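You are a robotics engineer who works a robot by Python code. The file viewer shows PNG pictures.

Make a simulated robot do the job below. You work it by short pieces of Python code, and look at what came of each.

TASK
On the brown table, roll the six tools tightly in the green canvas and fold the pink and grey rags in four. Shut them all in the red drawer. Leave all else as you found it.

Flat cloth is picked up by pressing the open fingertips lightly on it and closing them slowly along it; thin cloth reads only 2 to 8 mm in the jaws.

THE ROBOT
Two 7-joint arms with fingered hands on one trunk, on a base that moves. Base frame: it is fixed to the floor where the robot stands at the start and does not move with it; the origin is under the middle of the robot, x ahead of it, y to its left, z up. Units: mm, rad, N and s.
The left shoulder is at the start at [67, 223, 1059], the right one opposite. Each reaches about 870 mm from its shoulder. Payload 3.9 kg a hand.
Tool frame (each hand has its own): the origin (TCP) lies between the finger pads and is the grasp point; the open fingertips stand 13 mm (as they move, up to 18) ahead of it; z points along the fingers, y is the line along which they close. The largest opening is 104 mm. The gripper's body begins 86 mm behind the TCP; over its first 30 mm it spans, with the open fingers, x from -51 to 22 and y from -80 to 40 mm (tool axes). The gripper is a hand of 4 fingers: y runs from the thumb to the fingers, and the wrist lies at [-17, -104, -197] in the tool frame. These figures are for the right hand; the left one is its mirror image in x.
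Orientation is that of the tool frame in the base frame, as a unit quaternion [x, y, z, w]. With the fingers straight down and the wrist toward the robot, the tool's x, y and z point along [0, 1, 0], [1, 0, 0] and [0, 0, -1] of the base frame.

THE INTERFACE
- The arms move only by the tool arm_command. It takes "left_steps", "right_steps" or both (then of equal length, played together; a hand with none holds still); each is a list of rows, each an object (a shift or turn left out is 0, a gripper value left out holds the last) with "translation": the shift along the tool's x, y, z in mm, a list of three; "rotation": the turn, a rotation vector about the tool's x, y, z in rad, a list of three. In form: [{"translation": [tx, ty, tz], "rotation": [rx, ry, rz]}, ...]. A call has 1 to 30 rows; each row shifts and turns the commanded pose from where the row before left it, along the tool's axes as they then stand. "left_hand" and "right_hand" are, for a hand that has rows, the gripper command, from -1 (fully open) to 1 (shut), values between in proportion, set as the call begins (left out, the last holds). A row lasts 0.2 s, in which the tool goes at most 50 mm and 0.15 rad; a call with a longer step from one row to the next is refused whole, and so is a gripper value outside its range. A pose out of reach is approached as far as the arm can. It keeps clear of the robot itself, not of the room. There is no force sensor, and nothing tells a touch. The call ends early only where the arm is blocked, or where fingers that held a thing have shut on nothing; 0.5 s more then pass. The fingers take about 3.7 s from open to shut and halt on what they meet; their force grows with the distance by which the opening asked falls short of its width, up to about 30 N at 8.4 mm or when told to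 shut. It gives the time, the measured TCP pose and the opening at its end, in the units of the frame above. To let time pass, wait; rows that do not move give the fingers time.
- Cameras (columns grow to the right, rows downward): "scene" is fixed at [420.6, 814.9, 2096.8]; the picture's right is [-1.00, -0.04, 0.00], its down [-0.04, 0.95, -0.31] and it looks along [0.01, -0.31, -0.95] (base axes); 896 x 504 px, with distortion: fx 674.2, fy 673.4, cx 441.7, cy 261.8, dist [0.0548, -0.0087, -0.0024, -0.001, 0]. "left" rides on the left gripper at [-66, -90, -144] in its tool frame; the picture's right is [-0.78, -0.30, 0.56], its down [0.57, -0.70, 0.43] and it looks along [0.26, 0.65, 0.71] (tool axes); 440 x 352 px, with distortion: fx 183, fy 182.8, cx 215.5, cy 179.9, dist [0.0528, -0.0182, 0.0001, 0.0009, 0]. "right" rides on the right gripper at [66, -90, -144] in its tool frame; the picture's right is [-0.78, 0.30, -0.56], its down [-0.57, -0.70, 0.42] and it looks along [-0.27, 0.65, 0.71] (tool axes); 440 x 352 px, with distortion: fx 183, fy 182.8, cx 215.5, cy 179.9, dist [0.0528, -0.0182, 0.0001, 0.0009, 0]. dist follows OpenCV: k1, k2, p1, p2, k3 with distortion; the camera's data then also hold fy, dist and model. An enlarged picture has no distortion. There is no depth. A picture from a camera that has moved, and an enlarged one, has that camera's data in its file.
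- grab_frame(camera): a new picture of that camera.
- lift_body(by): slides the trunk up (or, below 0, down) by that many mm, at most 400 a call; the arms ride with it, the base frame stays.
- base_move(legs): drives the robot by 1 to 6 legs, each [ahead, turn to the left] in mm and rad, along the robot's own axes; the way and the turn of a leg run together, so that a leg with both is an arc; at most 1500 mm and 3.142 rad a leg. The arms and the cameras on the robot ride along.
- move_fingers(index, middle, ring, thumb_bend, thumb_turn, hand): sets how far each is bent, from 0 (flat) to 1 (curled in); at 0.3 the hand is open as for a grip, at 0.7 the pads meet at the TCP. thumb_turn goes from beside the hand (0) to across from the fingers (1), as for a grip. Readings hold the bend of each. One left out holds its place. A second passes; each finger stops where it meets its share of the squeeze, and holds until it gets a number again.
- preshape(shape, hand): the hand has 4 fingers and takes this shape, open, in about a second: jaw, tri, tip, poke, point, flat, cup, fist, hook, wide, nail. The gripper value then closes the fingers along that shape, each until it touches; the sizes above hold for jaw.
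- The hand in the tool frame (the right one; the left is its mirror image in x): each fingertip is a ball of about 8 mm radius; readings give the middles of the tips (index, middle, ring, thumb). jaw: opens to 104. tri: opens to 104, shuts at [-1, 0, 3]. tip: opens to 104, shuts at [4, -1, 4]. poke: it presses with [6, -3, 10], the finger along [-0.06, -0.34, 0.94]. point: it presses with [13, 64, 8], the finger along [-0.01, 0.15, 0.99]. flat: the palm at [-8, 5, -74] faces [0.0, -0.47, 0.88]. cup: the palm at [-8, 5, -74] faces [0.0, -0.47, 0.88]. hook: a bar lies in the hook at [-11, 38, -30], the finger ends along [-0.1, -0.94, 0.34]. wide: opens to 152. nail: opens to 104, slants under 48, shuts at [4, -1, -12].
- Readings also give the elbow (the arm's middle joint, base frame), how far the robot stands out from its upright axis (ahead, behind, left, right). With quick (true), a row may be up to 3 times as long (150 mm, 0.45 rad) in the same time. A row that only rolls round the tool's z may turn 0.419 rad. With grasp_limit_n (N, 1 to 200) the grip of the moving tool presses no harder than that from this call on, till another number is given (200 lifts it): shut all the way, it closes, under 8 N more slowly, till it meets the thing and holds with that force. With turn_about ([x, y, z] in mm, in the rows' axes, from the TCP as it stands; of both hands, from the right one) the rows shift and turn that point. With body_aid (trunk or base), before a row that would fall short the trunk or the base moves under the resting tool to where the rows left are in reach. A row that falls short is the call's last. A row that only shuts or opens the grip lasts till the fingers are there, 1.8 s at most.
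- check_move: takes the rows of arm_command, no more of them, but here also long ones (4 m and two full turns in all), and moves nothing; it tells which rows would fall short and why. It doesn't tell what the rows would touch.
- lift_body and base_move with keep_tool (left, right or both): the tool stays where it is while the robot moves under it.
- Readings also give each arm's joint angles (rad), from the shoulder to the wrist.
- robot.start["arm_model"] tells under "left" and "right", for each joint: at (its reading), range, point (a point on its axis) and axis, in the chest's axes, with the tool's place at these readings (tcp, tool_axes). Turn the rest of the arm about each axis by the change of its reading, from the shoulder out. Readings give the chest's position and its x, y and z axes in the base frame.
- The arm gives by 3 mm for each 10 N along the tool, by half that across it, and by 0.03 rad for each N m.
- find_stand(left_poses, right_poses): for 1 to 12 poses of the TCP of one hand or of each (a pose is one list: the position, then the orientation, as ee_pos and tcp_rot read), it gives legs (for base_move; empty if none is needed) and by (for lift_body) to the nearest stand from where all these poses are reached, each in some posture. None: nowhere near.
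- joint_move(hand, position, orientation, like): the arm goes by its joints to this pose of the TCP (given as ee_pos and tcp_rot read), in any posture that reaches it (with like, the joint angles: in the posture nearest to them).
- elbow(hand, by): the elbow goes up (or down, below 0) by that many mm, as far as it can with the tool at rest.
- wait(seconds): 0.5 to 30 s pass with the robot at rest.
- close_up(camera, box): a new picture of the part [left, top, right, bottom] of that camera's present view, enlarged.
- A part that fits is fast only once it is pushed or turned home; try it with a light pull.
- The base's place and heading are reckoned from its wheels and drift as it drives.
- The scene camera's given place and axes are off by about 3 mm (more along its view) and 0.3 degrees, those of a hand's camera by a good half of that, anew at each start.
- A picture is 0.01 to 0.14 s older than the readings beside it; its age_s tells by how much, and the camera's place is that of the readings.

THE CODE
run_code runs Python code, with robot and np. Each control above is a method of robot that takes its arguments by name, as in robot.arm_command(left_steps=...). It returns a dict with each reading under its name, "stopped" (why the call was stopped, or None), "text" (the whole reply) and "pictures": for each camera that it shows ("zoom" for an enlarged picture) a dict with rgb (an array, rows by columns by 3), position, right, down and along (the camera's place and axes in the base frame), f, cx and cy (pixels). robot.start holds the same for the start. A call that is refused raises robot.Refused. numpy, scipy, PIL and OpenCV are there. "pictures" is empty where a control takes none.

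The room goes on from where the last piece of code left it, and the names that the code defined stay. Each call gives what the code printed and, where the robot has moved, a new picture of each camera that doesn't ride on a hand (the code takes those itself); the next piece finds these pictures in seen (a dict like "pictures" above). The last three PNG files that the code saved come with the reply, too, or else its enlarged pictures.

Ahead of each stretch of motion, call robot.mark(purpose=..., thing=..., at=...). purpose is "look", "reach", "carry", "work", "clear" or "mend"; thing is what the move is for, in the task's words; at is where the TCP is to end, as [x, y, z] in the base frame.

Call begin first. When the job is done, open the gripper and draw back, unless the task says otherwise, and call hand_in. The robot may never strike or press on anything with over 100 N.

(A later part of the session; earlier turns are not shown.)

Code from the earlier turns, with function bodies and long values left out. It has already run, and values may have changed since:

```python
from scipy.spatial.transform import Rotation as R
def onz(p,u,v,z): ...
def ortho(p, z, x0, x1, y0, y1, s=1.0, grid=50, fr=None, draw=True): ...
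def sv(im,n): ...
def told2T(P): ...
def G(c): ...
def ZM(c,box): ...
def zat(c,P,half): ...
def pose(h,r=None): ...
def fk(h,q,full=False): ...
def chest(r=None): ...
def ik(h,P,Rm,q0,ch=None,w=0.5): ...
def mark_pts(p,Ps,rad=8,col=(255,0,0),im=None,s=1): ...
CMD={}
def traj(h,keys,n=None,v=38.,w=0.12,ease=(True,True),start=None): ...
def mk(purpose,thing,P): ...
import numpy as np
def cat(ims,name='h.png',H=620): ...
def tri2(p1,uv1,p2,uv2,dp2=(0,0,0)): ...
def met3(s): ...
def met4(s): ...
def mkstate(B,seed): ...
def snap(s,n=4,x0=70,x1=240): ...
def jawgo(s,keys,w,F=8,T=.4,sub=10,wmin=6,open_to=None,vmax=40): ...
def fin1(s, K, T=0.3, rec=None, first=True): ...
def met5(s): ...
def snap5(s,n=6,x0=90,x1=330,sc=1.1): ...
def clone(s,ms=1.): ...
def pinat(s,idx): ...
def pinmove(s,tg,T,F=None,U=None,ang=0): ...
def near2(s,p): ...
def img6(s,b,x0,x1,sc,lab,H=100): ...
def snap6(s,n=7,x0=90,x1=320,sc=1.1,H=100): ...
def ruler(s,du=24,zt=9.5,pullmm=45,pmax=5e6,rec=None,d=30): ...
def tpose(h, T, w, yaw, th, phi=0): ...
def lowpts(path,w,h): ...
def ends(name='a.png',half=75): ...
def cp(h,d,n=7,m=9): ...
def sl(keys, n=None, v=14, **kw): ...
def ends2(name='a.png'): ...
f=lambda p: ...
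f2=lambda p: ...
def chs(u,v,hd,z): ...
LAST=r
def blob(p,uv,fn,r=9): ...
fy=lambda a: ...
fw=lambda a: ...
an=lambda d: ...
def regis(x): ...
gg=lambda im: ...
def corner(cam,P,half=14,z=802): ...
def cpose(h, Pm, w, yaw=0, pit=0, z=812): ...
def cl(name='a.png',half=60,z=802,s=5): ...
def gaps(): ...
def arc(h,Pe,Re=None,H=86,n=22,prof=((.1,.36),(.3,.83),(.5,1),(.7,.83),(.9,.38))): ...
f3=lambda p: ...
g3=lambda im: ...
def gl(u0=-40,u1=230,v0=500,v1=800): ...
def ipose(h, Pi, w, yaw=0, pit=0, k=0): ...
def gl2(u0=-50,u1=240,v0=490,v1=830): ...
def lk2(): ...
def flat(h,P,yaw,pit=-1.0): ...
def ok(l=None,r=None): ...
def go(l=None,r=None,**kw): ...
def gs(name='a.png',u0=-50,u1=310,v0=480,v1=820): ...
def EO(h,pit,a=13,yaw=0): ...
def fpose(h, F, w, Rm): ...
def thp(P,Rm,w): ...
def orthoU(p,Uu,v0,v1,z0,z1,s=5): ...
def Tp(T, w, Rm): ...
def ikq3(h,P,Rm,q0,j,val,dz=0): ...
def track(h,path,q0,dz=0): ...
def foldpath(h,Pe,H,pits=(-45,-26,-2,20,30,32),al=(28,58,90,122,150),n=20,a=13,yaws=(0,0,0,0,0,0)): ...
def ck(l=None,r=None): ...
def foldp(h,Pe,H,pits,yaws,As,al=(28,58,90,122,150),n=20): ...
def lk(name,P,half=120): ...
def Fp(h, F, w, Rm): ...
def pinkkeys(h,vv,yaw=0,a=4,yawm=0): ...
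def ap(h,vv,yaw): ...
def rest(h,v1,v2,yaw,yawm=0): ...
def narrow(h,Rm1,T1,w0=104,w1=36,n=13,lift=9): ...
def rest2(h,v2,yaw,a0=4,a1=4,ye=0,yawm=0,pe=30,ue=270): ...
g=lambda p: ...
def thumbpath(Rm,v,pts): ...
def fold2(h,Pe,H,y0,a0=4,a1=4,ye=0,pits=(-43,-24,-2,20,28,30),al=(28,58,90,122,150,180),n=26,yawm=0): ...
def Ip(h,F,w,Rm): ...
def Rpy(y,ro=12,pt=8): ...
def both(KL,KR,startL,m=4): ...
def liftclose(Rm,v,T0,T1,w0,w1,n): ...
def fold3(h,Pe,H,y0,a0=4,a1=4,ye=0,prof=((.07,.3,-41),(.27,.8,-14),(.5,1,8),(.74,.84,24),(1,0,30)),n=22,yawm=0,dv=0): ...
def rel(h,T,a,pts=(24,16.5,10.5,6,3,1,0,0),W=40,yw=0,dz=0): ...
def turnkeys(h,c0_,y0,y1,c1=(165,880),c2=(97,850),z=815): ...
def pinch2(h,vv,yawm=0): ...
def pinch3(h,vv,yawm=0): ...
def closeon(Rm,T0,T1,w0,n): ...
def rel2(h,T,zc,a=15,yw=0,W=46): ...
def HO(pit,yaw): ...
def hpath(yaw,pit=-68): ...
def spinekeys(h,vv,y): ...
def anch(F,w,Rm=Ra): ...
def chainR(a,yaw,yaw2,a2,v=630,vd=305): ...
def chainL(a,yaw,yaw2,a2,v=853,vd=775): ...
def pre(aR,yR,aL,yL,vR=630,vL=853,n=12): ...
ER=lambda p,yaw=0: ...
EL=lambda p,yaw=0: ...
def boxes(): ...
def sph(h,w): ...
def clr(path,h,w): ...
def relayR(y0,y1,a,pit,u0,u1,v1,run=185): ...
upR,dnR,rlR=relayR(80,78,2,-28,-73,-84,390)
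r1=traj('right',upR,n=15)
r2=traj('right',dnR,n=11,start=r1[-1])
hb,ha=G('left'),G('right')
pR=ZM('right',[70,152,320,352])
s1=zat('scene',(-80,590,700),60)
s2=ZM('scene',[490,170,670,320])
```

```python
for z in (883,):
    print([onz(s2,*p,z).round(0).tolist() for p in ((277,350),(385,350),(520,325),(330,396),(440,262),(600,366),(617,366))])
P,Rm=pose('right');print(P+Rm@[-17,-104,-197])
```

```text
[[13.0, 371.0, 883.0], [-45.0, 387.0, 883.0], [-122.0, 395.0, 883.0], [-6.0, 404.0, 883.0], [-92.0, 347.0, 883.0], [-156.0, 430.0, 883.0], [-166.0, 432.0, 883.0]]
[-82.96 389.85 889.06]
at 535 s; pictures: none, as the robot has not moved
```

```python
def armpts(h,path,q0=None):
    q=np.array(q0 if q0 is not None else LAST[h+'_joint angles']);c,C=chest();out=[]
    for P,Rm in path:
        q,e=ik(h,np.array(P,float),Rm,q)
        pts=c+fk(h,q,True)[2]@C.T
        W=P+Rm@np.array([-17 if h=='right' else 17,-104,-197.])
        # axis 6 from FK by finite difference
        q2=q.copy();q2[5]+=.01;ax=C@R.from_matrix(fk(h,q2)[1]@fk(h,q)[1].T).as_rotvec();ax/=np.linalg.norm(ax)
        if (pts[5]-W)@ax<0: ax=-ax
        out.append((W,ax,pts[3],q.copy(),e))
    return out
def clr2(path,h,w,q0=None):
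    out=clr(path,h,w)
    for i,(W,ax,E_,q,e) in enumerate(armpts(h,path,q0)):
        e1=np.cross(ax,[0,0,1.]);e1/=np.linalg.norm(e1);e2=np.cross(ax,e1)
        X=np.array([W+ax*s+35*(np.cos(t)*e1+np.sin(t)*e2) for s in (45,75,102) for t in np.arange(0,6.28,.4)])
        F0=W+ax*72;X2=np.array([F0+(E_-F0)*s for s in (.1,.2,.35,.5)])
        for n,(lo,hi) in boxes().items():
            D=lambda X:np.linalg.norm(np.maximum(np.maximum(np.array(lo)-X,X-np.array(hi)),0),axis=1).min()
            d=min(D(X),D(X2)-34)
            if d<40 and (n not in out or d<out[n][0]): out[n]=(round(float(d)),'forearm',i)
    return out
W,ax,E_,q,e=armpts('right',[pose('right')])[0];print(W.round(),ax.round(2),(W+102*ax).round(),(W+45*ax).round())
print(clr2(r2,'right',0))
def runR(y1,a,p1,u1,v1,z1=664):
    P0_=CMD['right'][0];y0,p0=80,-28
    dn=[((P0_[0]+(u1-P0_[0])*min(1,s*1.15),P0_[1]+(v1-P0_[1])*s,z),EO('right',p0+(p1-p0)*s,2+(a-2)*s,y0+(y1-y0)*s)) for s,z in ((.135,746),(.405,724),(.73,685),(1,z1))]
    d=np.array([-np.cos(np.radians(y1)),-np.sin(np.radians(y1)),0])
    rl=[(np.array([u1,v1,655])+d*15,EO('right',p1+8,a,y1)),(np.array([u1,v1,650])+d*32,EO('right',min(-3,p1+18),a,y1))]
    return dn,rl
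for o in ((78,2,-20,-92,385),(78,0,-20,-92,385),(75,0,-18,-92,385),(78,0,-15,-96,385),(80,-3,-22,-88,385),(76,-4,-15,-90,375)):
    dn,rl=runR(*o);r2=traj('right',dn,n=11);r3=traj('right',rl,n=4,start=r2[-1])
    print(o,ck(r=r2+r3),clr2(r2,'right',0),clr2(r3,'right',45))
```

```text
[-83. 390. 889.] [-0.96  0.21  0.18] [-181.  412.  907.] [-126.  399.  897.]
{'table': (21, 'pipR', 1), 'front': (14, 'cam', 10), 'rwall': (18, 'flange', 10), 'floor': (28, 'thumb', 10)}
(78, 2, -20, -92, 385) OK {'table': (22, 'pipR', 0), 'front': (17, 'cam', 10), 'rwall': (39, 'flange', 10), 'floor': (29, 'thumb', 10)} {'front': (19, 'cam', 0), 'floor': (15, 'thumb', 2)}
(78, 0, -20, -92, 385) OK {'table': (22, 'pipR', 0), 'front': (12, 'cam', 10), 'rwall': (39, 'flange', 10), 'floor': (29, 'thumb', 10)} {'front': (14, 'cam', 0), 'floor': (15, 'thumb', 2)}
(75, 0, -18, -92, 385) OK {'table': (22, 'pipR', 0), 'front': (12, 'cam', 10), 'floor': (29, 'thumb', 10)} {'front': (14, 'cam', 0), 'floor': (16, 'thumb', 3)}
(78, 0, -15, -96, 385) OK {'table': (23, 'pipR', 0), 'front': (20, 'cam', 10), 'floor': (29, 'thumb', 10)} {'front': (22, 'cam', 0), 'floor': (16, 'thumb', 3)}
(80, -3, -22, -88, 385) OK {'table': (22, 'pipR', 0), 'front': (24, 'cam', 10), 'rwall': (32, 'flange', 10), 'floor': (28, 'thumb', 10)} {'table': (35, 'mcpR', 0), 'front': (26, 'cam', 0), 'rwall': (35, 'flange', 0), 'floor': (15, 'thumb', 2)}
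(76, -4, -15, -90, 375) OK {'table': (22, 'pipR', 0), 'front': (31, 'cam', 10), 'floor': (29, 'thumb', 10)} {'table': (34, 'mcpR', 0), 'front': (33, 'cam', 0), 'floor': (16, 'thumb', 3)}
at 535 s; pictures: scene
```

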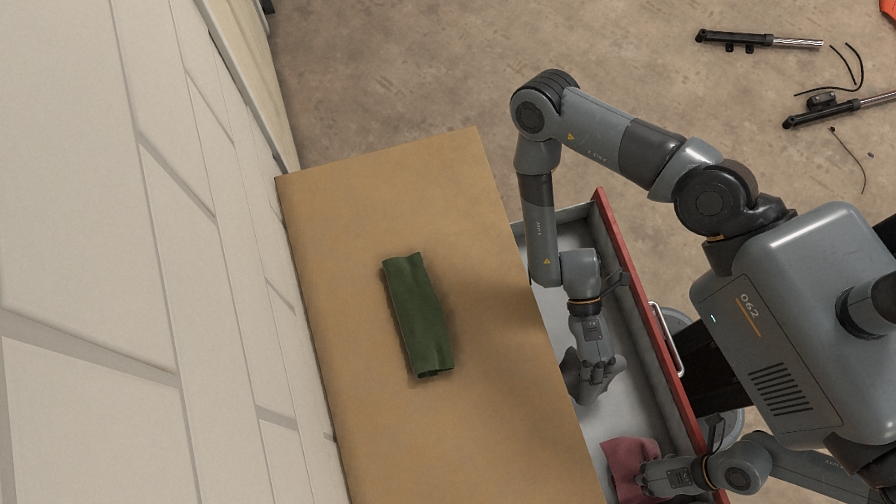

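```python
SG6={'right':1,'left':1}
def armpts(h,path,q0=None):
    q=np.array(q0 if q0 is not None else LAST[h+'_joint angles']);c,C=chest();out=[]
    for P,Rm in path:
        q,e=ik(h,np.array(P,float),Rm,q)
        pts=c+fk(h,q,True)[2]@C.T
        W=P+Rm@np.array([-17 if h=='right' else 17,-104,-197.])
        q2=q.copy();q2[5]+=.01;ax=C@R.from_matrix(fk(h,q2)[1]@fk(h,q)[1].T).as_rotvec();ax/=np.linalg.norm(ax)
        out.append((W,ax*SG6[h],pts[3],q.copy(),e))
    return out
W,ax,E_,q,e=armpts('right',[pose('right')])[0]
if ax[0]<0: SG6['right']=-1
print(SG6)
sc=G('scene');ims=[]
X=[]
for h in ('right','left'):
    W,ax,E_,q,e=armpts(h,[pose(h)])[0];print(h,W.round(),ax.round(2));X+=[W,W+45*ax,W+102*ax]
z4=ZM('scene',[460,200,900,504]);sv(mark_pts(z4,np.array(X),6,im=np.ascontiguousarray(f(z4).astype(np.uint8))),'c.png')
for o in ((78,2,-28,-84,390),(78,2,-20,-92,385),(78,0,-20,-92,385),(75,0,-18,-92,385),(78,0,-15,-96,385),(80,-3,-22,-88,385),(76,-4,-15,-90,375),(76,-4,-15,-100,375),(74,-6,-20,-96,385)):
    dn,rl=runR(*o);r2=traj('right',dn,n=11);r3=traj('right',rl,n=4,start=r2[-1])
    print(o,ck(r=r2+r3),clr2(r2,'right',0),clr2(r3,'right',45))
```

```text
{'right': -1, 'left': 1}
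right [-83. 390. 889.] [ 0.96 -0.21 -0.18]
left [-236.  808.  849.] [-0.77 -0.3  -0.56]
Traceback (most recent call last):
  File "code334", line 19, in <module>
    z4=ZM('scene',[460,200,900,504]);sv(mark_pts(z4,np.array(X),6,im=np.ascontiguousarray(f(z4).astype(np.uint8))),'c.png')
  File "code13", line 26, in ZM
    def ZM(c,box): return fix(zoom(c,box),c)
                              ~~~~^^^^^^^
  File "code2", line 31, in zoom
    return robot.close_up(camera=c,box=list(box))['pictures']['zoom']
           ~~~~~~~~~~~~~~^^^^^^^^^^^^^^^^^^^^^^^^
Refused: 900 is not a number from 0 to 896
at 535 s; pictures: none, as the robot has not moved
```

```python
z4=ZM('scene',[456,204,896,504]);sv(mark_pts(z4,np.array(X),6,im=np.ascontiguousarray(f(z4).astype(np.uint8))),'c.png')
for o in ((78,2,-28,-84,390),(78,2,-20,-92,385),(78,0,-20,-92,385),(75,0,-18,-92,385),(78,0,-15,-96,385),(80,-3,-22,-88,385),(76,-4,-15,-90,375),(76,-4,-15,-100,375),(74,-6,-20,-96,385)):
    dn,rl=runR(*o);r2=traj('right',dn,n=11);r3=traj('right',rl,n=4,start=r2[-1])
    print(o,ck(r=r2+r3),clr2(r2,'right',0),clr2(r3,'right',45))
```

```text
(78, 2, -28, -84, 390) OK {'table': (-3, 'forearm', 10), 'front': (14, 'cam', 10), 'rwall': (18, 'flange', 10), 'floor': (28, 'thumb', 10)} {'table': (-1, 'forearm', 0), 'front': (14, 'cam', 0), 'rwall': (20, 'flange', 0), 'floor': (11, 'thumb', 2)}
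(78, 2, -20, -92, 385) OK {'table': (0, 'forearm', 5), 'front': (17, 'cam', 10), 'rwall': (39, 'flange', 10), 'floor': (29, 'thumb', 10)} {'front': (19, 'cam', 0), 'floor': (15, 'thumb', 2), 'table': (0, 'forearm', 0)}
(78, 0, -20, -92, 385) OK {'table': (0, 'forearm', 7), 'front': (12, 'cam', 10), 'rwall': (39, 'flange', 10), 'floor': (29, 'thumb', 10)} {'front': (14, 'cam', 0), 'floor': (15, 'thumb', 2), 'table': (4, 'forearm', 1)}
(75, 0, -18, -92, 385) OK {'table': (7, 'forearm', 6), 'front': (12, 'cam', 10), 'floor': (29, 'thumb', 10)} {'front': (14, 'cam', 0), 'floor': (16, 'thumb', 3), 'table': (11, 'forearm', 0)}
(78, 0, -15, -96, 385) OK {'table': (5, 'forearm', 7), 'front': (20, 'cam', 10), 'floor': (29, 'thumb', 10)} {'front': (22, 'cam', 0), 'floor': (16, 'thumb', 3), 'table': (8, 'forearm', 0)}
(80, -3, -22, -88, 385) OK {'table': (0, 'forearm', 5), 'front': (24, 'cam', 10), 'rwall': (32, 'flange', 10), 'floor': (28, 'thumb', 10)} {'table': (0, 'forearm', 0), 'front': (26, 'cam', 0), 'rwall': (35, 'flange', 0), 'floor': (15, 'thumb', 2)}
(76, -4, -15, -90, 375) OK {'table': (0, 'forearm', 7), 'front': (31, 'cam', 10), 'floor': (29, 'thumb', 10)} {'table': (0, 'forearm', 0), 'front': (33, 'cam', 0), 'floor': (16, 'thumb', 3)}
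(76, -4, -15, -100, 375) OK {'table': (1, 'forearm', 10), 'front': (24, 'cam', 10), 'floor': (29, 'thumb', 10)} {'front': (27, 'cam', 0), 'floor': (16, 'thumb', 3), 'table': (1, 'forearm', 0)}
(74, -6, -20, -96, 385) OK {'table': (0, 'forearm', 7), 'front': (18, 'cam', 10), 'rwall': (37, 'flange', 10), 'floor': (29, 'thumb', 10)} {'front': (20, 'cam', 0), 'rwall': (39, 'flange', 0), 'floor': (15, 'thumb', 2), 'table': (0, 'forearm', 0)}
at 535 s; pictures: scene, c.png
```

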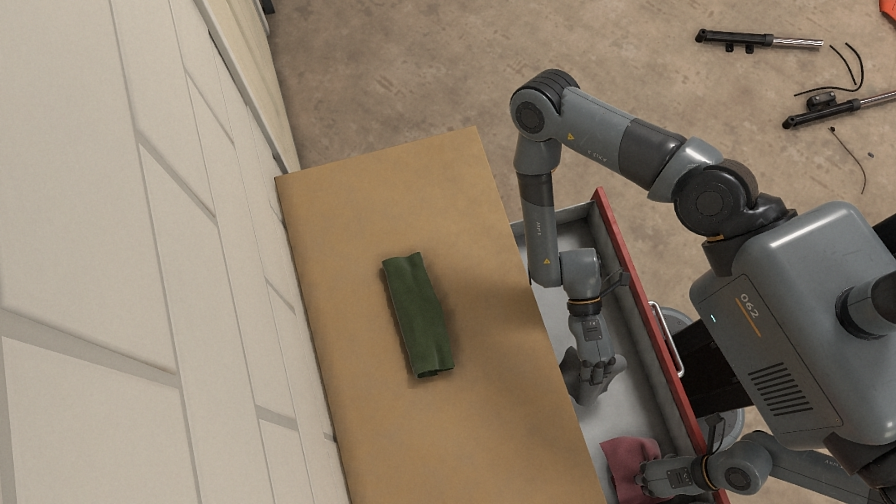

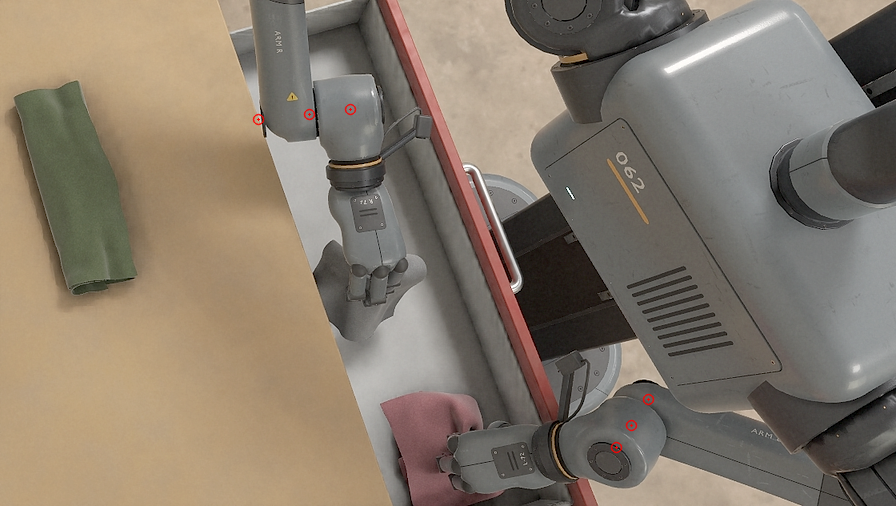

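```python
import itertools
res=[]
for v1 in (385,440):
  for y1,a,p1,u1 in itertools.product((55,62,69,76),(-4,2,8,14),(-10,-17,-24),(-80,-95,-110,-125)):
    k=[(np.array([u1,v1,664.]),EO('right',p1,a,y1))]
    c1=clr(k,'right',0);m=min([v[0] for n,v in c1.items() if n!='floor']+[40])
    if m<14: continue
    ap_=armpts('right',k)[0]
    if ap_[4]>1: continue
    c2=clr2(k,'right',0);m=min([v[0] for n,v in c2.items() if n!='floor']+[40])
    res.append((m,v1,y1,a,p1,u1,ap_[3][[2,5,6]].round(2).tolist()))
for p1 in (-10,-17,-24):
    for x in sorted([x for x in res if x[4]==p1],reverse=True)[:8]: print(x)
```

```text
(32, 440, 55, 14, -10, -125, [-2.23, -0.61, 2.98])
(31, 440, 55, 8, -10, -95, [-2.01, -0.53, 2.89])
(31, 385, 55, 8, -10, -95, [-2.4, -0.75, 2.98])
(30, 440, 62, 8, -10, -110, [-2.05, -0.5, 2.95])
(30, 440, 62, 8, -10, -125, [-2.05, -0.51, 2.9])
(30, 440, 55, 8, -10, -110, [-2.01, -0.55, 2.84])
(30, 440, 55, 8, -10, -125, [-2.01, -0.57, 2.8])
(30, 385, 62, 8, -10, -110, [-2.46, -0.75, 2.98])
(19, 440, 55, 14, -17, -95, [-2.55, -0.93, 2.98])
(17, 440, 55, 8, -17, -80, [-2.03, -0.68, 2.98])
(17, 440, 55, -4, -17, -125, [-1.99, -0.76, 2.74])
(17, 385, 55, -4, -17, -125, [-2.05, -0.84, 2.9])
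(16, 440, 62, 14, -17, -125, [-2.48, -0.86, 2.98])
(16, 440, 62, 8, -17, -95, [-2.21, -0.72, 2.98])
(16, 440, 62, -4, -17, -80, [-2.02, -0.65, 2.95])
(16, 440, 55, 14, -17, -110, [-2.4, -0.85, 2.98])
(0, 440, 76, 2, -24, -80, [-2.38, -0.92, 2.98])
(-4, 440, 76, -4, -24, -80, [-2.51, -0.99, 2.98])
at 535 s; pictures: none, as the robot has not moved
```

```python
dn=[((-77,549,747),EO('right',-25,3,78)),((-87,498,726),EO('right',-19,5,72)),((-102,436,690),EO('right',-14,7,66)),((-117,388,668),EO('right',-11,8,62))]
r2=traj('right',dn,n=12);s=ck(r=r2);c=clr2(r2,'right',0);print(s,c)
if s=='OK' and min(v[0] for v in c.values())>=15:
    mk('carry','grey rag',r2[-1][0])
    go(r=r2);gaps()
    hb,ha=G('left'),G('right')
    pR=ZM('right',[70,112,320,312]);s1=zat('scene',(-100,430,630),60)
    cat([f(hb),g(pR)],'b.png');sv(g(s1),'c.png')
```

```text
OK {'table': (22, 'pipR', 1), 'front': (32, 'cam', 11), 'floor': (34, 'thumb', 11)}
t 538.0 stopped None
  right [-118.7  387.6  667.3] err [-1.7 -0.4 -0.7] [-0.2 -0.1  0. ] w 0.0 q [ 0.78  1.36 -2.3   1.74 -2.14 -0.69  3.  ] 
    tips [[-123.2, 395.6, 664.3], [-106.4, 389.2, 661.2], [-91.7, 377.0, 665.0], [-123.3, 378.1, 660.5]]
left [17.4 19.7 31.6]
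right [17.9 20.2 31.9]
at 538 s; pictures: scene, b.png, c.png
```

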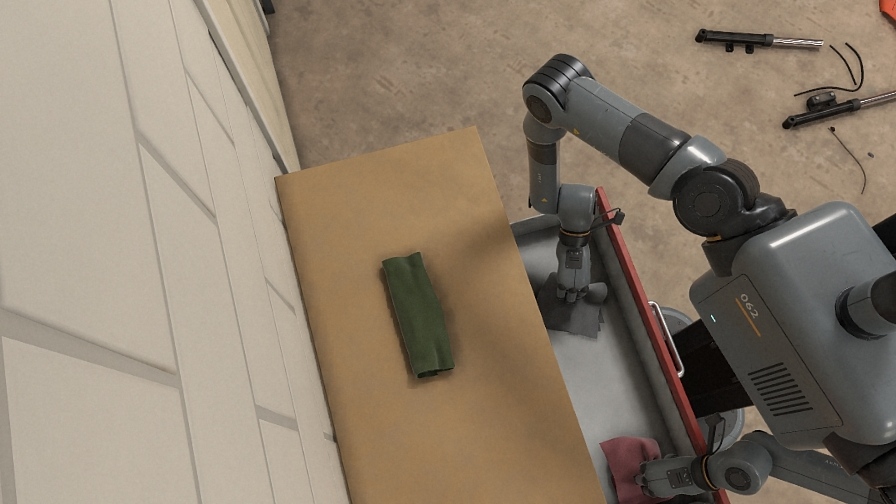

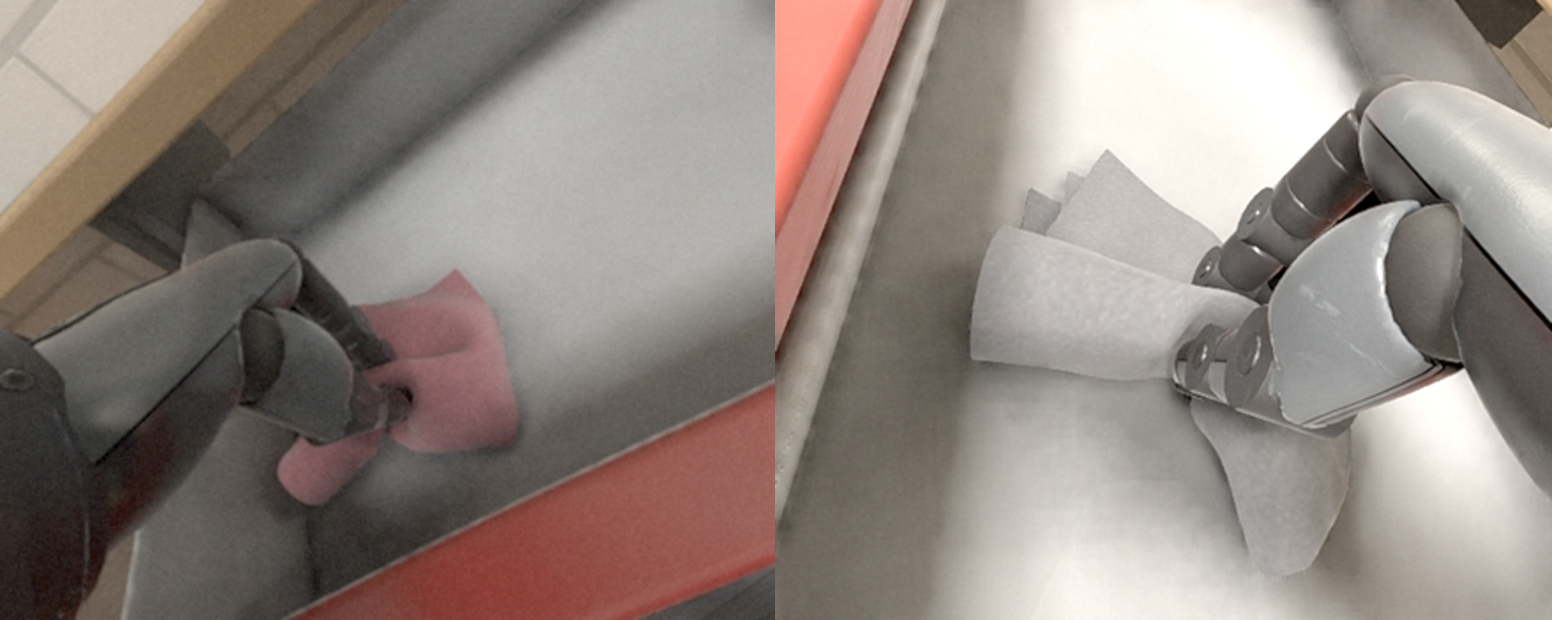

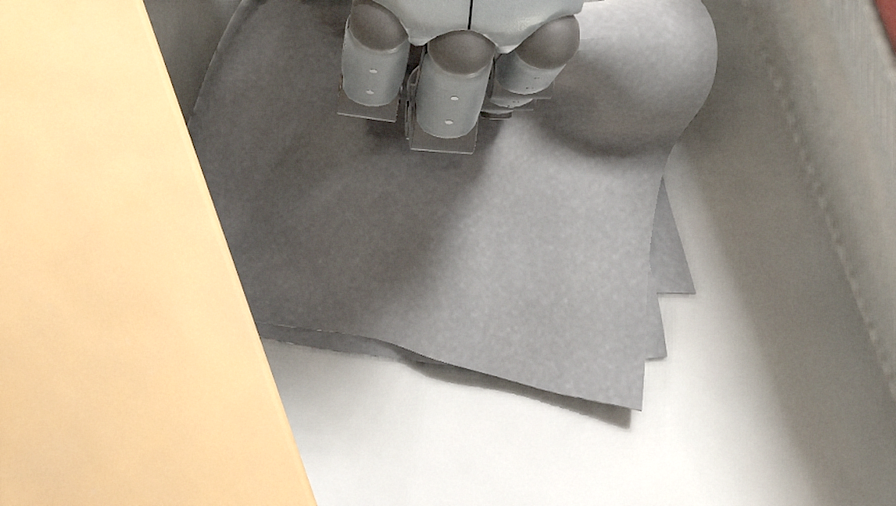

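```python
for (y1,a1,y2,a2) in ((62,6,60,4),(60,4,58,2),(58,2,55,0),(56,2,52,0)):
    r2=traj('right',[((-112,345,662),EO('right',-9,a1,y1))],n=4,ease=(True,False))
    r3=traj('right',[((-116,327,656),EO('right',-5,(a1+a2)/2,(y1+y2)/2)),((-122,310,653),EO('right',-2,a2,y2))],n=8,start=r2[-1],ease=(False,True))
    print(y1,a1,ck(r=r2+r3),clr2(r2,'right',0),clr2(r3,'right',46))
```

```text
62 6 OK {'front': (29, 'cam', 3), 'floor': (28, 'middle', 3), 'table': (38, 'forearm', 3)} {'front': (29, 'cam', 0), 'rwall': (35, 'heel', 7), 'floor': (19, 'middle', 7), 'table': (39, 'forearm', 0)}
60 4 OK {'front': (27, 'cam', 3), 'floor': (28, 'thumb', 3), 'table': (40, 'forearm', 0)} {'front': (28, 'cam', 1), 'rwall': (37, 'heel', 7), 'floor': (19, 'thumb', 6)}
58 2 OK {'front': (26, 'cam', 3), 'floor': (28, 'thumb', 3)} {'front': (26, 'cam', 0), 'rwall': (39, 'heel', 7), 'floor': (19, 'thumb', 6)}
56 2 OK {'front': (26, 'cam', 3), 'floor': (28, 'thumb', 3)} {'front': (26, 'cam', 0), 'floor': (19, 'thumb', 6)}
at 538 s; pictures: scene
```

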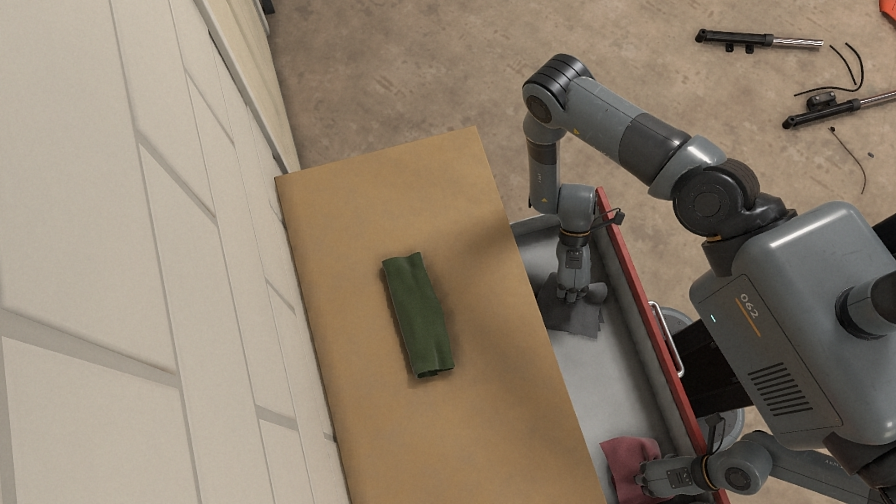

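```python
r2=traj('right',[((-111,345,664),EO('right',-10,6,63))],n=4,ease=(True,False))
r3=traj('right',[((-116,328,657),EO('right',-6,5,62)),((-123,311,654),EO('right',-2,4,61))],n=9,start=r2[-1],ease=(False,True))
print(ck(r=r2+r3))
mk('carry','grey rag',r3[-1][0])
go(r=r2,quiet=True)
go(r=r3,rw=48)
hb,ha=G('left'),G('right')
pR=ZM('right',[70,112,320,312]);s1=zat('scene',(-100,350,630),70)
cat([g(pR)],'b.png');sv(g(s1),'c.png')
```

```text
OK
t 541.4 stopped None
  right [-124.6  311.3  653.2] err [-1.6  0.3 -0.8] [-0.  -0.2  0.3] w 48.2 q [ 0.78  1.42 -2.36  1.68 -2.11 -0.65  3.  ] 
    tips [[-119.3, 344.3, 651.2], [-101.2, 335.1, 650.9], [-82.4, 325.6, 651.9], [-139.4, 282.4, 648.8]]
at 541 s; pictures: scene, b.png, c.png
```

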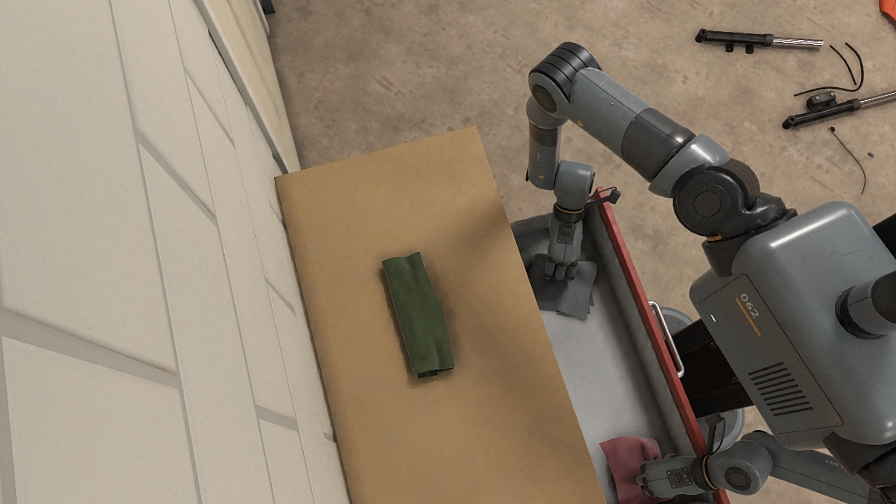

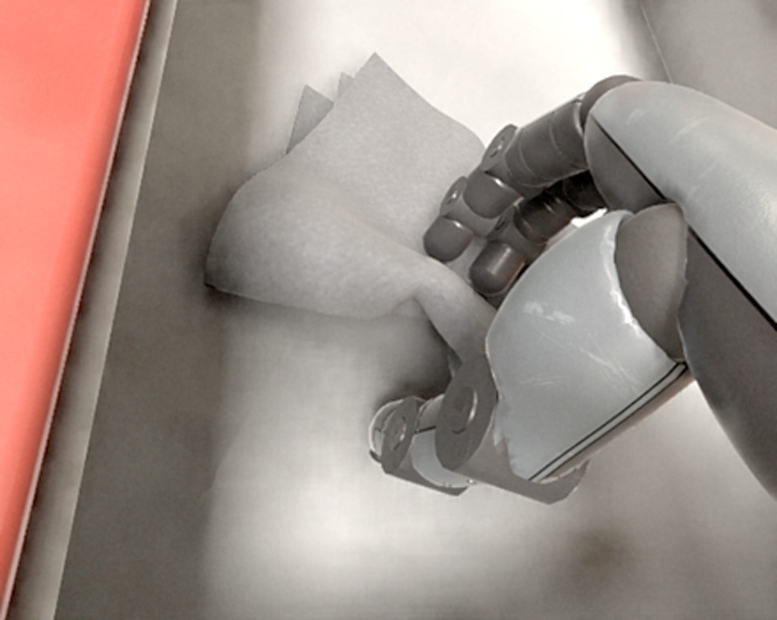

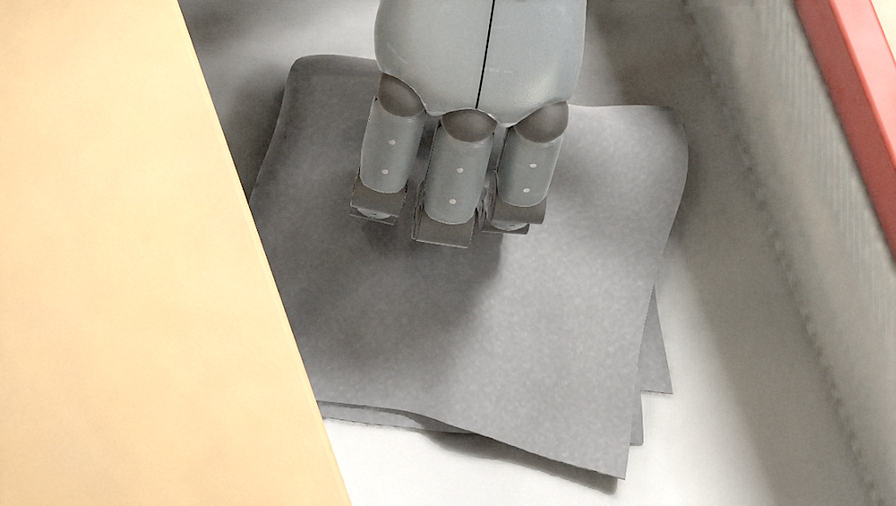

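```python
pR2=ZM('right',[120,150,260,262]);pL2=zat('left',(-110,400,630),40)
cat([g(pR2),g(pL2)],'b.png')
sv(np.hstack([g3(ortho(s1,628,-220,0,220,480,2.8,grid=20)),g3(ortho(pR,628,-220,0,220,480,2.8,grid=20))]),'c.png')
print(tri2(s1,(672,392),pR,(308*351/620,87*351/620)),tri2(s1,(625,478),pR,(375*351/620,53*351/620)),tri2(s1,(672,108),pR,(208*351/620,286*351/620)))
```

```text
(array([-159.37,  419.08,  626.83]), [0.7, 0.7]) (array([-131.26,  444.56,  633.51]), [0.8, 0.8]) (array([-191.55,  323.19,  637.43]), [0.1, 0.1])
at 541 s; pictures: b.png, c.png
```

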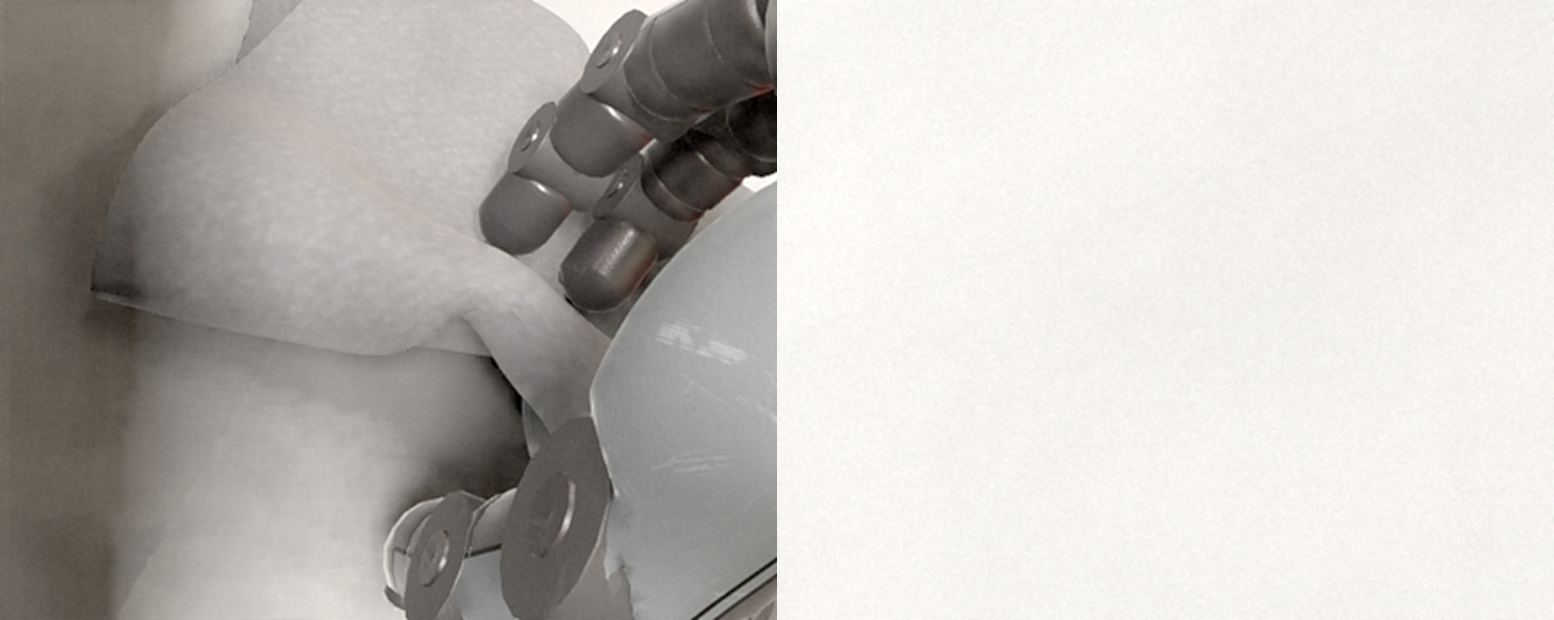

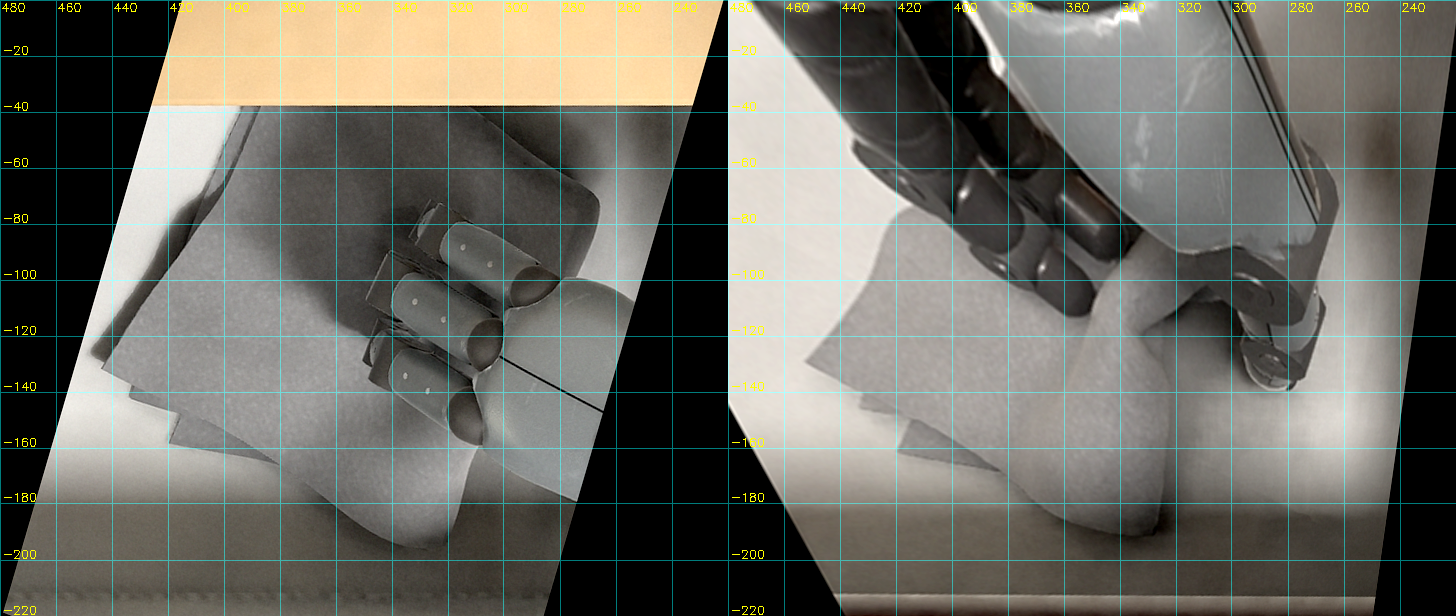

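```python
for z in (640,645,650,655): print(z,onz(pR2,490*351/620,262*351/620,z).round(0),onz(pR2,465*351/620,312*351/620,z).round(0))
P,Rm=CMD['right'];d=np.array([-np.cos(np.radians(61)),-np.sin(np.radians(61)),0])
Rq=EO('right',0,3,61)
r=traj('right',[(P+d*3+[0,0,7],Rm),(P+d*11+[-3,0,5],Rq),(P+d*14+[-4,0,-6],Rq),(P+d*15+[-4,0,-14],Rq)],n=7)
print(ck(r=r),clr2(r,'right',48));print([ (k[0]+k[1]@[-11,32,4.5]).round(0).tolist() for k in r])
```

```text
640 [-119.  339.  640.] [-126.  327.  640.]
645 [-122.  336.  645.] [-129.  325.  645.]
650 [-125.  333.  650.] [-132.  323.  650.]
655 [-129.  331.  655.] [-135.  320.  655.]
OK {'front': (22, 'cam', 6), 'rwall': (21, 'heel', 6), 'floor': (5, 'middle', 6)}
[[-99.0, 334.0, 653.0], [-102.0, 331.0, 657.0], [-105.0, 327.0, 655.0], [-108.0, 323.0, 650.0], [-109.0, 322.0, 643.0], [-110.0, 322.0, 638.0], [-110.0, 321.0, 635.0]]
at 541 s; pictures: scene
```

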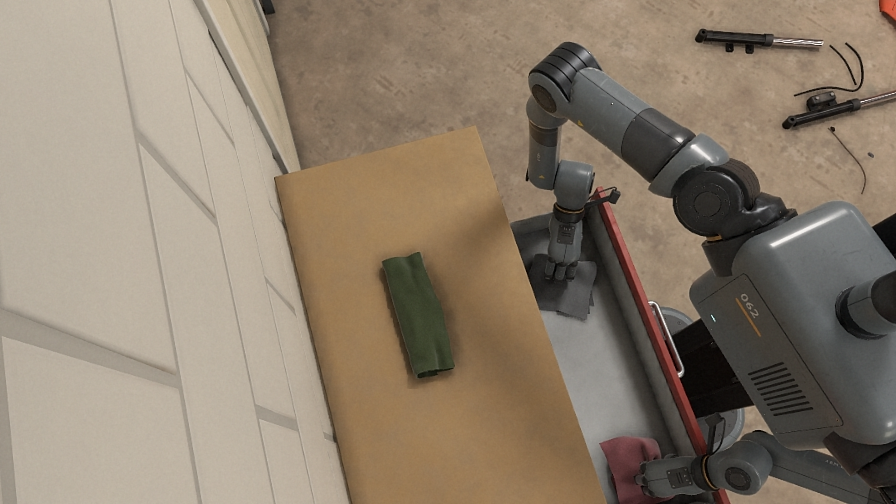

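```python
r=traj('right',[(P+d*2+[0,0,9],Rm),(P+d*10+[-3,0,8],Rq),(P+d*12+[-4,0,-4],Rq),(P+d*13+[-4,0,-12.5],Rq)],n=7)
mk('work','grey rag',r[-1][0])
go(r=r)
pR=ZM('right',[70,112,320,312]);s1=zat('scene',(-100,350,630),70)
cat([g(pR)],'b.png')
sv(np.hstack([g3(ortho(s1,628,-220,0,220,480,2.8,grid=20)),g3(ortho(pR,628,-220,0,220,480,2.8,grid=20))]),'c.png')
```

```text
t 543.2 stopped None
  right [-134.6  299.7  641.9] err [-1.3  0.1  0.4] [ 0.  -0.   0.1] w 48.5 q [ 0.73  1.41 -2.35  1.64 -2.07 -0.65  2.97] 
    tips [[-128.8, 332.5, 638.7], [-110.8, 323.1, 638.6], [-91.9, 312.5, 640.7], [-149.7, 270.8, 638.7]]
at 543 s; pictures: scene, b.png, c.png
```

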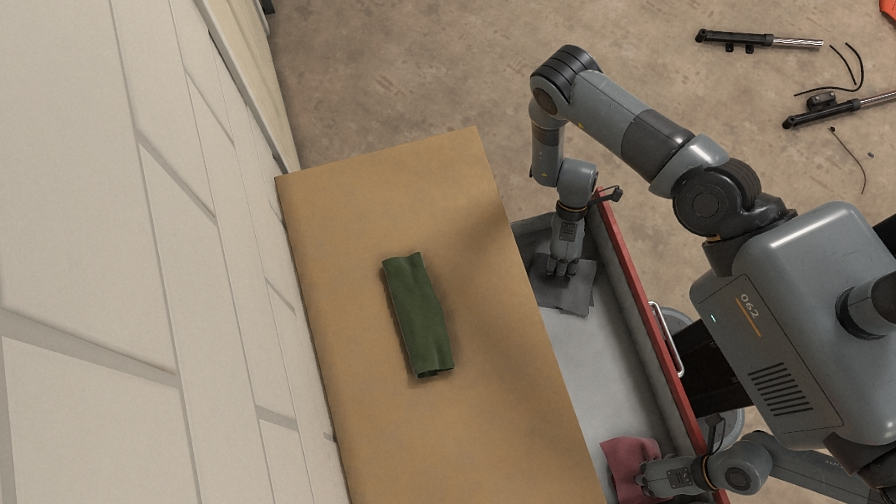

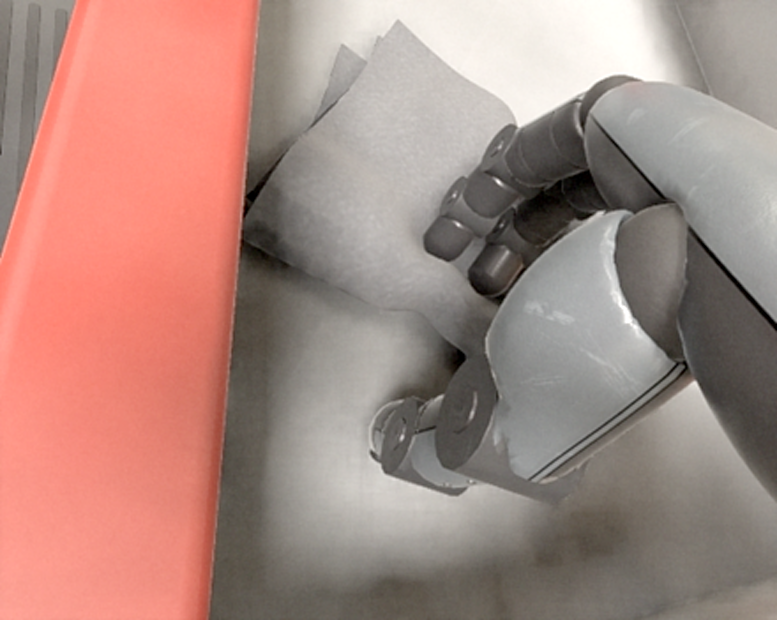

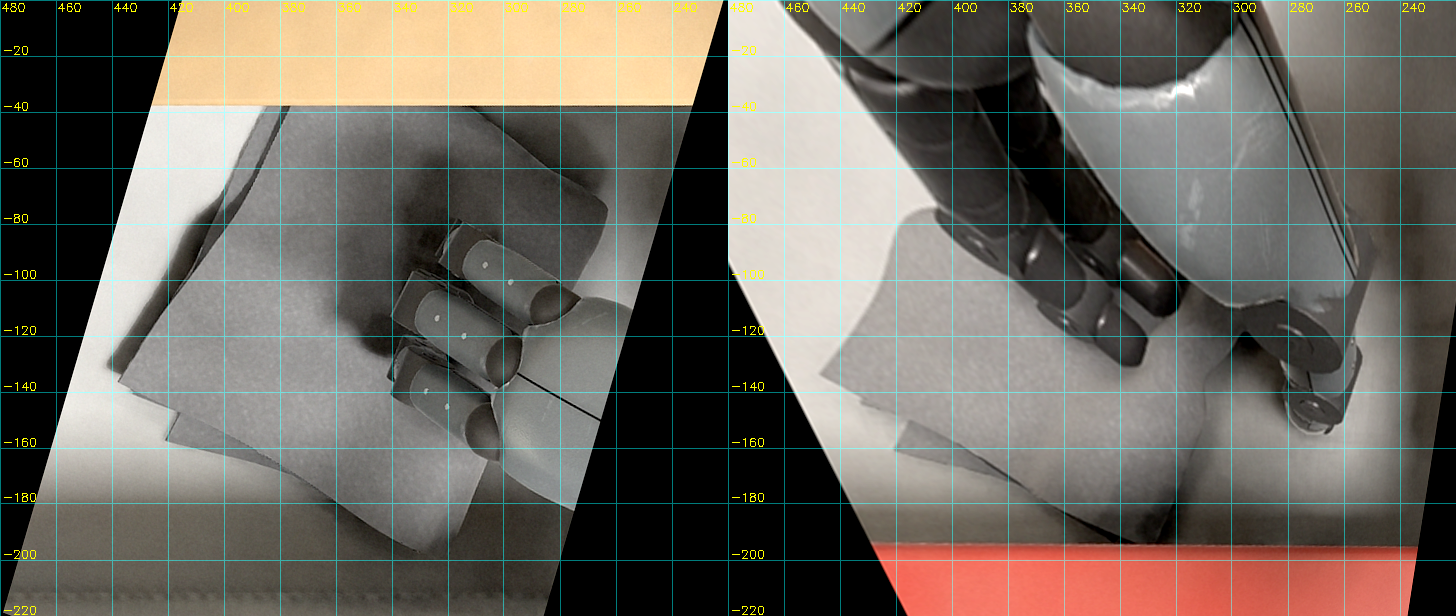

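```python
P,Rm=CMD['right']
r=traj('right',[(P+[10,-32,-.6],EO('right',0,2,63))],n=5)
up=traj('right',[(r[-1][0]+[0,4,22],r[-1][1]),(r[-1][0]+[10,30,75],EO('right',0,4,60))],n=5,start=r[-1])
print(ck(r=r+up),clr2(r+up,'right',48))
```

```text
right hand(row 8: joint 3, 7 at its end (1 is at the shoulder); short by 13.0 mm and 0.017 rad; another p {'front': (22, 'cam', 4), 'rwall': (-5, 'thumbbase', 4), 'floor': (6, 'middle', 0)}
at 543 s; pictures: scene
```

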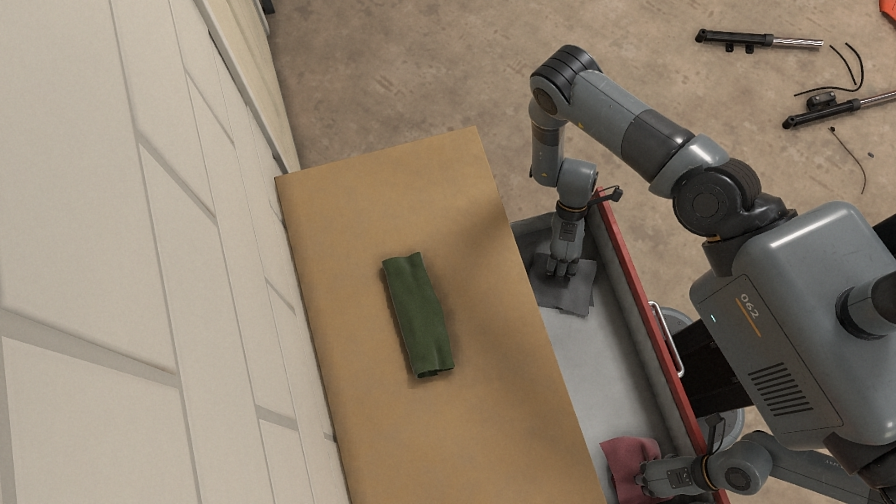

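```python
P,Rm=CMD['right'];F0=P+Rm@[-11,32.2,4]
for pit,yw,a2,dv in ((8,61,2,-25),(12,61,1,-25),(10,58,2,-26),(10,60,0,-26)):
    Rq=EO('right',pit,a2,yw)
    r=traj('right',[Fp('right',F0+[10,dv,-.5],48.5,Rq)],n=5)
    up=traj('right',[(r[-1][0]+[0,4,22],Rq),(r[-1][0]+[5,35,70],EO('right',2,3,55))],n=5,start=r[-1])
    print(pit,ck(r=r+up),clr2(r+up,'right',48),[(r[-1][0]+Rq@t).round(1).tolist() for t in np.array(LAST['right_fingertips'])])
```

```text
8 OK {'front': (26, 'cam', 0), 'rwall': (16, 'thumbbase', 4), 'floor': (6, 'middle', 0)} [[-117.4, 307.7, 637.6], [-99.5, 298.1, 637.7], [-80.5, 287.6, 640.2], [-138.7, 246.8, 646.7]]
12 OK {'front': (27, 'cam', 0), 'rwall': (20, 'thumbmid', 4), 'floor': (6, 'middle', 0)} [[-117.3, 307.9, 637.3], [-99.4, 298.2, 637.7], [-80.5, 287.8, 640.6], [-138.8, 247.9, 651.0]]
10 OK {'front': (26, 'cam', 0), 'rwall': (19, 'thumbmid', 4), 'floor': (6, 'middle', 0)} [[-116.8, 307.7, 637.6], [-99.5, 297.2, 637.7], [-81.0, 285.8, 640.2], [-141.1, 248.3, 648.9]]
10 OK {'front': (26, 'cam', 0), 'rwall': (19, 'thumbmid', 4), 'floor': (6, 'middle', 0)} [[-117.1, 307.3, 636.9], [-99.5, 297.2, 637.7], [-80.9, 286.3, 640.9], [-140.4, 247.6, 648.6]]
at 543 s; pictures: scene
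```

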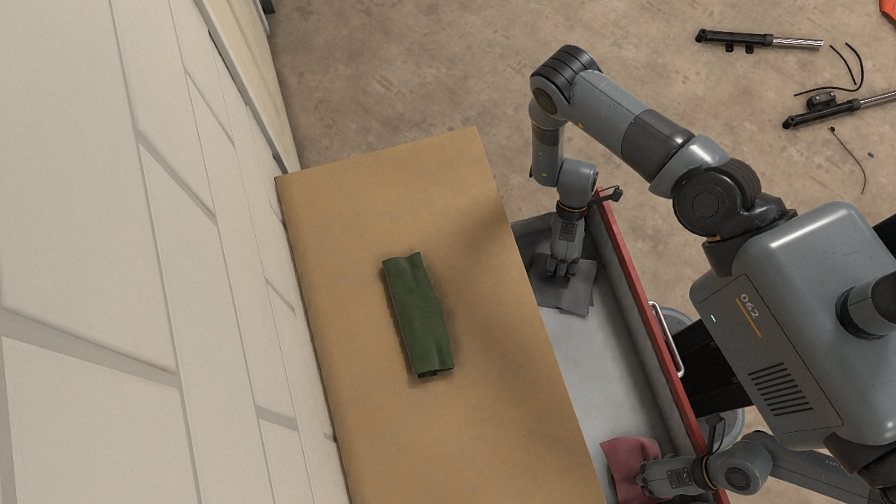

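```python
Rq=EO('right',10,2,60)
r=traj('right',[Fp('right',F0+[10,-26,0.2],48.5,Rq)],n=5)
mk('carry','grey rag',r[-1][0]);go(r=r)
up=traj('right',[(r[-1][0]+[0,4,20],Rq),(r[-1][0]+[8,25,55],EO('right',4,3,56))],n=4)
mk('clear','grey rag',up[-1][0]);go(r=up)
pR=ZM('right',[70,152,320,352]);s1=zat('scene',(-100,330,630),70)
cat([g(pR),g(s1)],'b.png')
sv(np.hstack([g3(ortho(s1,628,-220,20,200,460,2.8,grid=20)),g3(ortho(pR,628,-220,20,200,460,2.8,grid=20))]),'c.png')
```

```text
t 544.7 stopped None
  right [-125.1  275.5  647.6] err [-1.7  0.2  0.5] [-0.1 -0.3  0.3] w 48.8 q [ 0.82  1.48 -2.37  1.72 -2.02 -0.42  2.94] 
    tips [[-119.1, 308.0, 638.5], [-100.6, 297.9, 639.1], [-82.3, 286.8, 641.6], [-140.9, 246.9, 650.1]]
t 546.0 stopped None
  right [-116.7  300.7  701.6] err [-1.3  0.3 -0.5] [-0.3 -0.1  0.2] w 47.9 q [ 1.04  1.63 -2.54  1.89 -2.09 -0.47  3.01] 
    tips [[-107.5, 333.1, 695.7], [-91.4, 321.6, 694.8], [-73.1, 309.6, 698.2], [-134.4, 273.1, 700.8]]
at 546 s; pictures: scene, b.png, c.png
```

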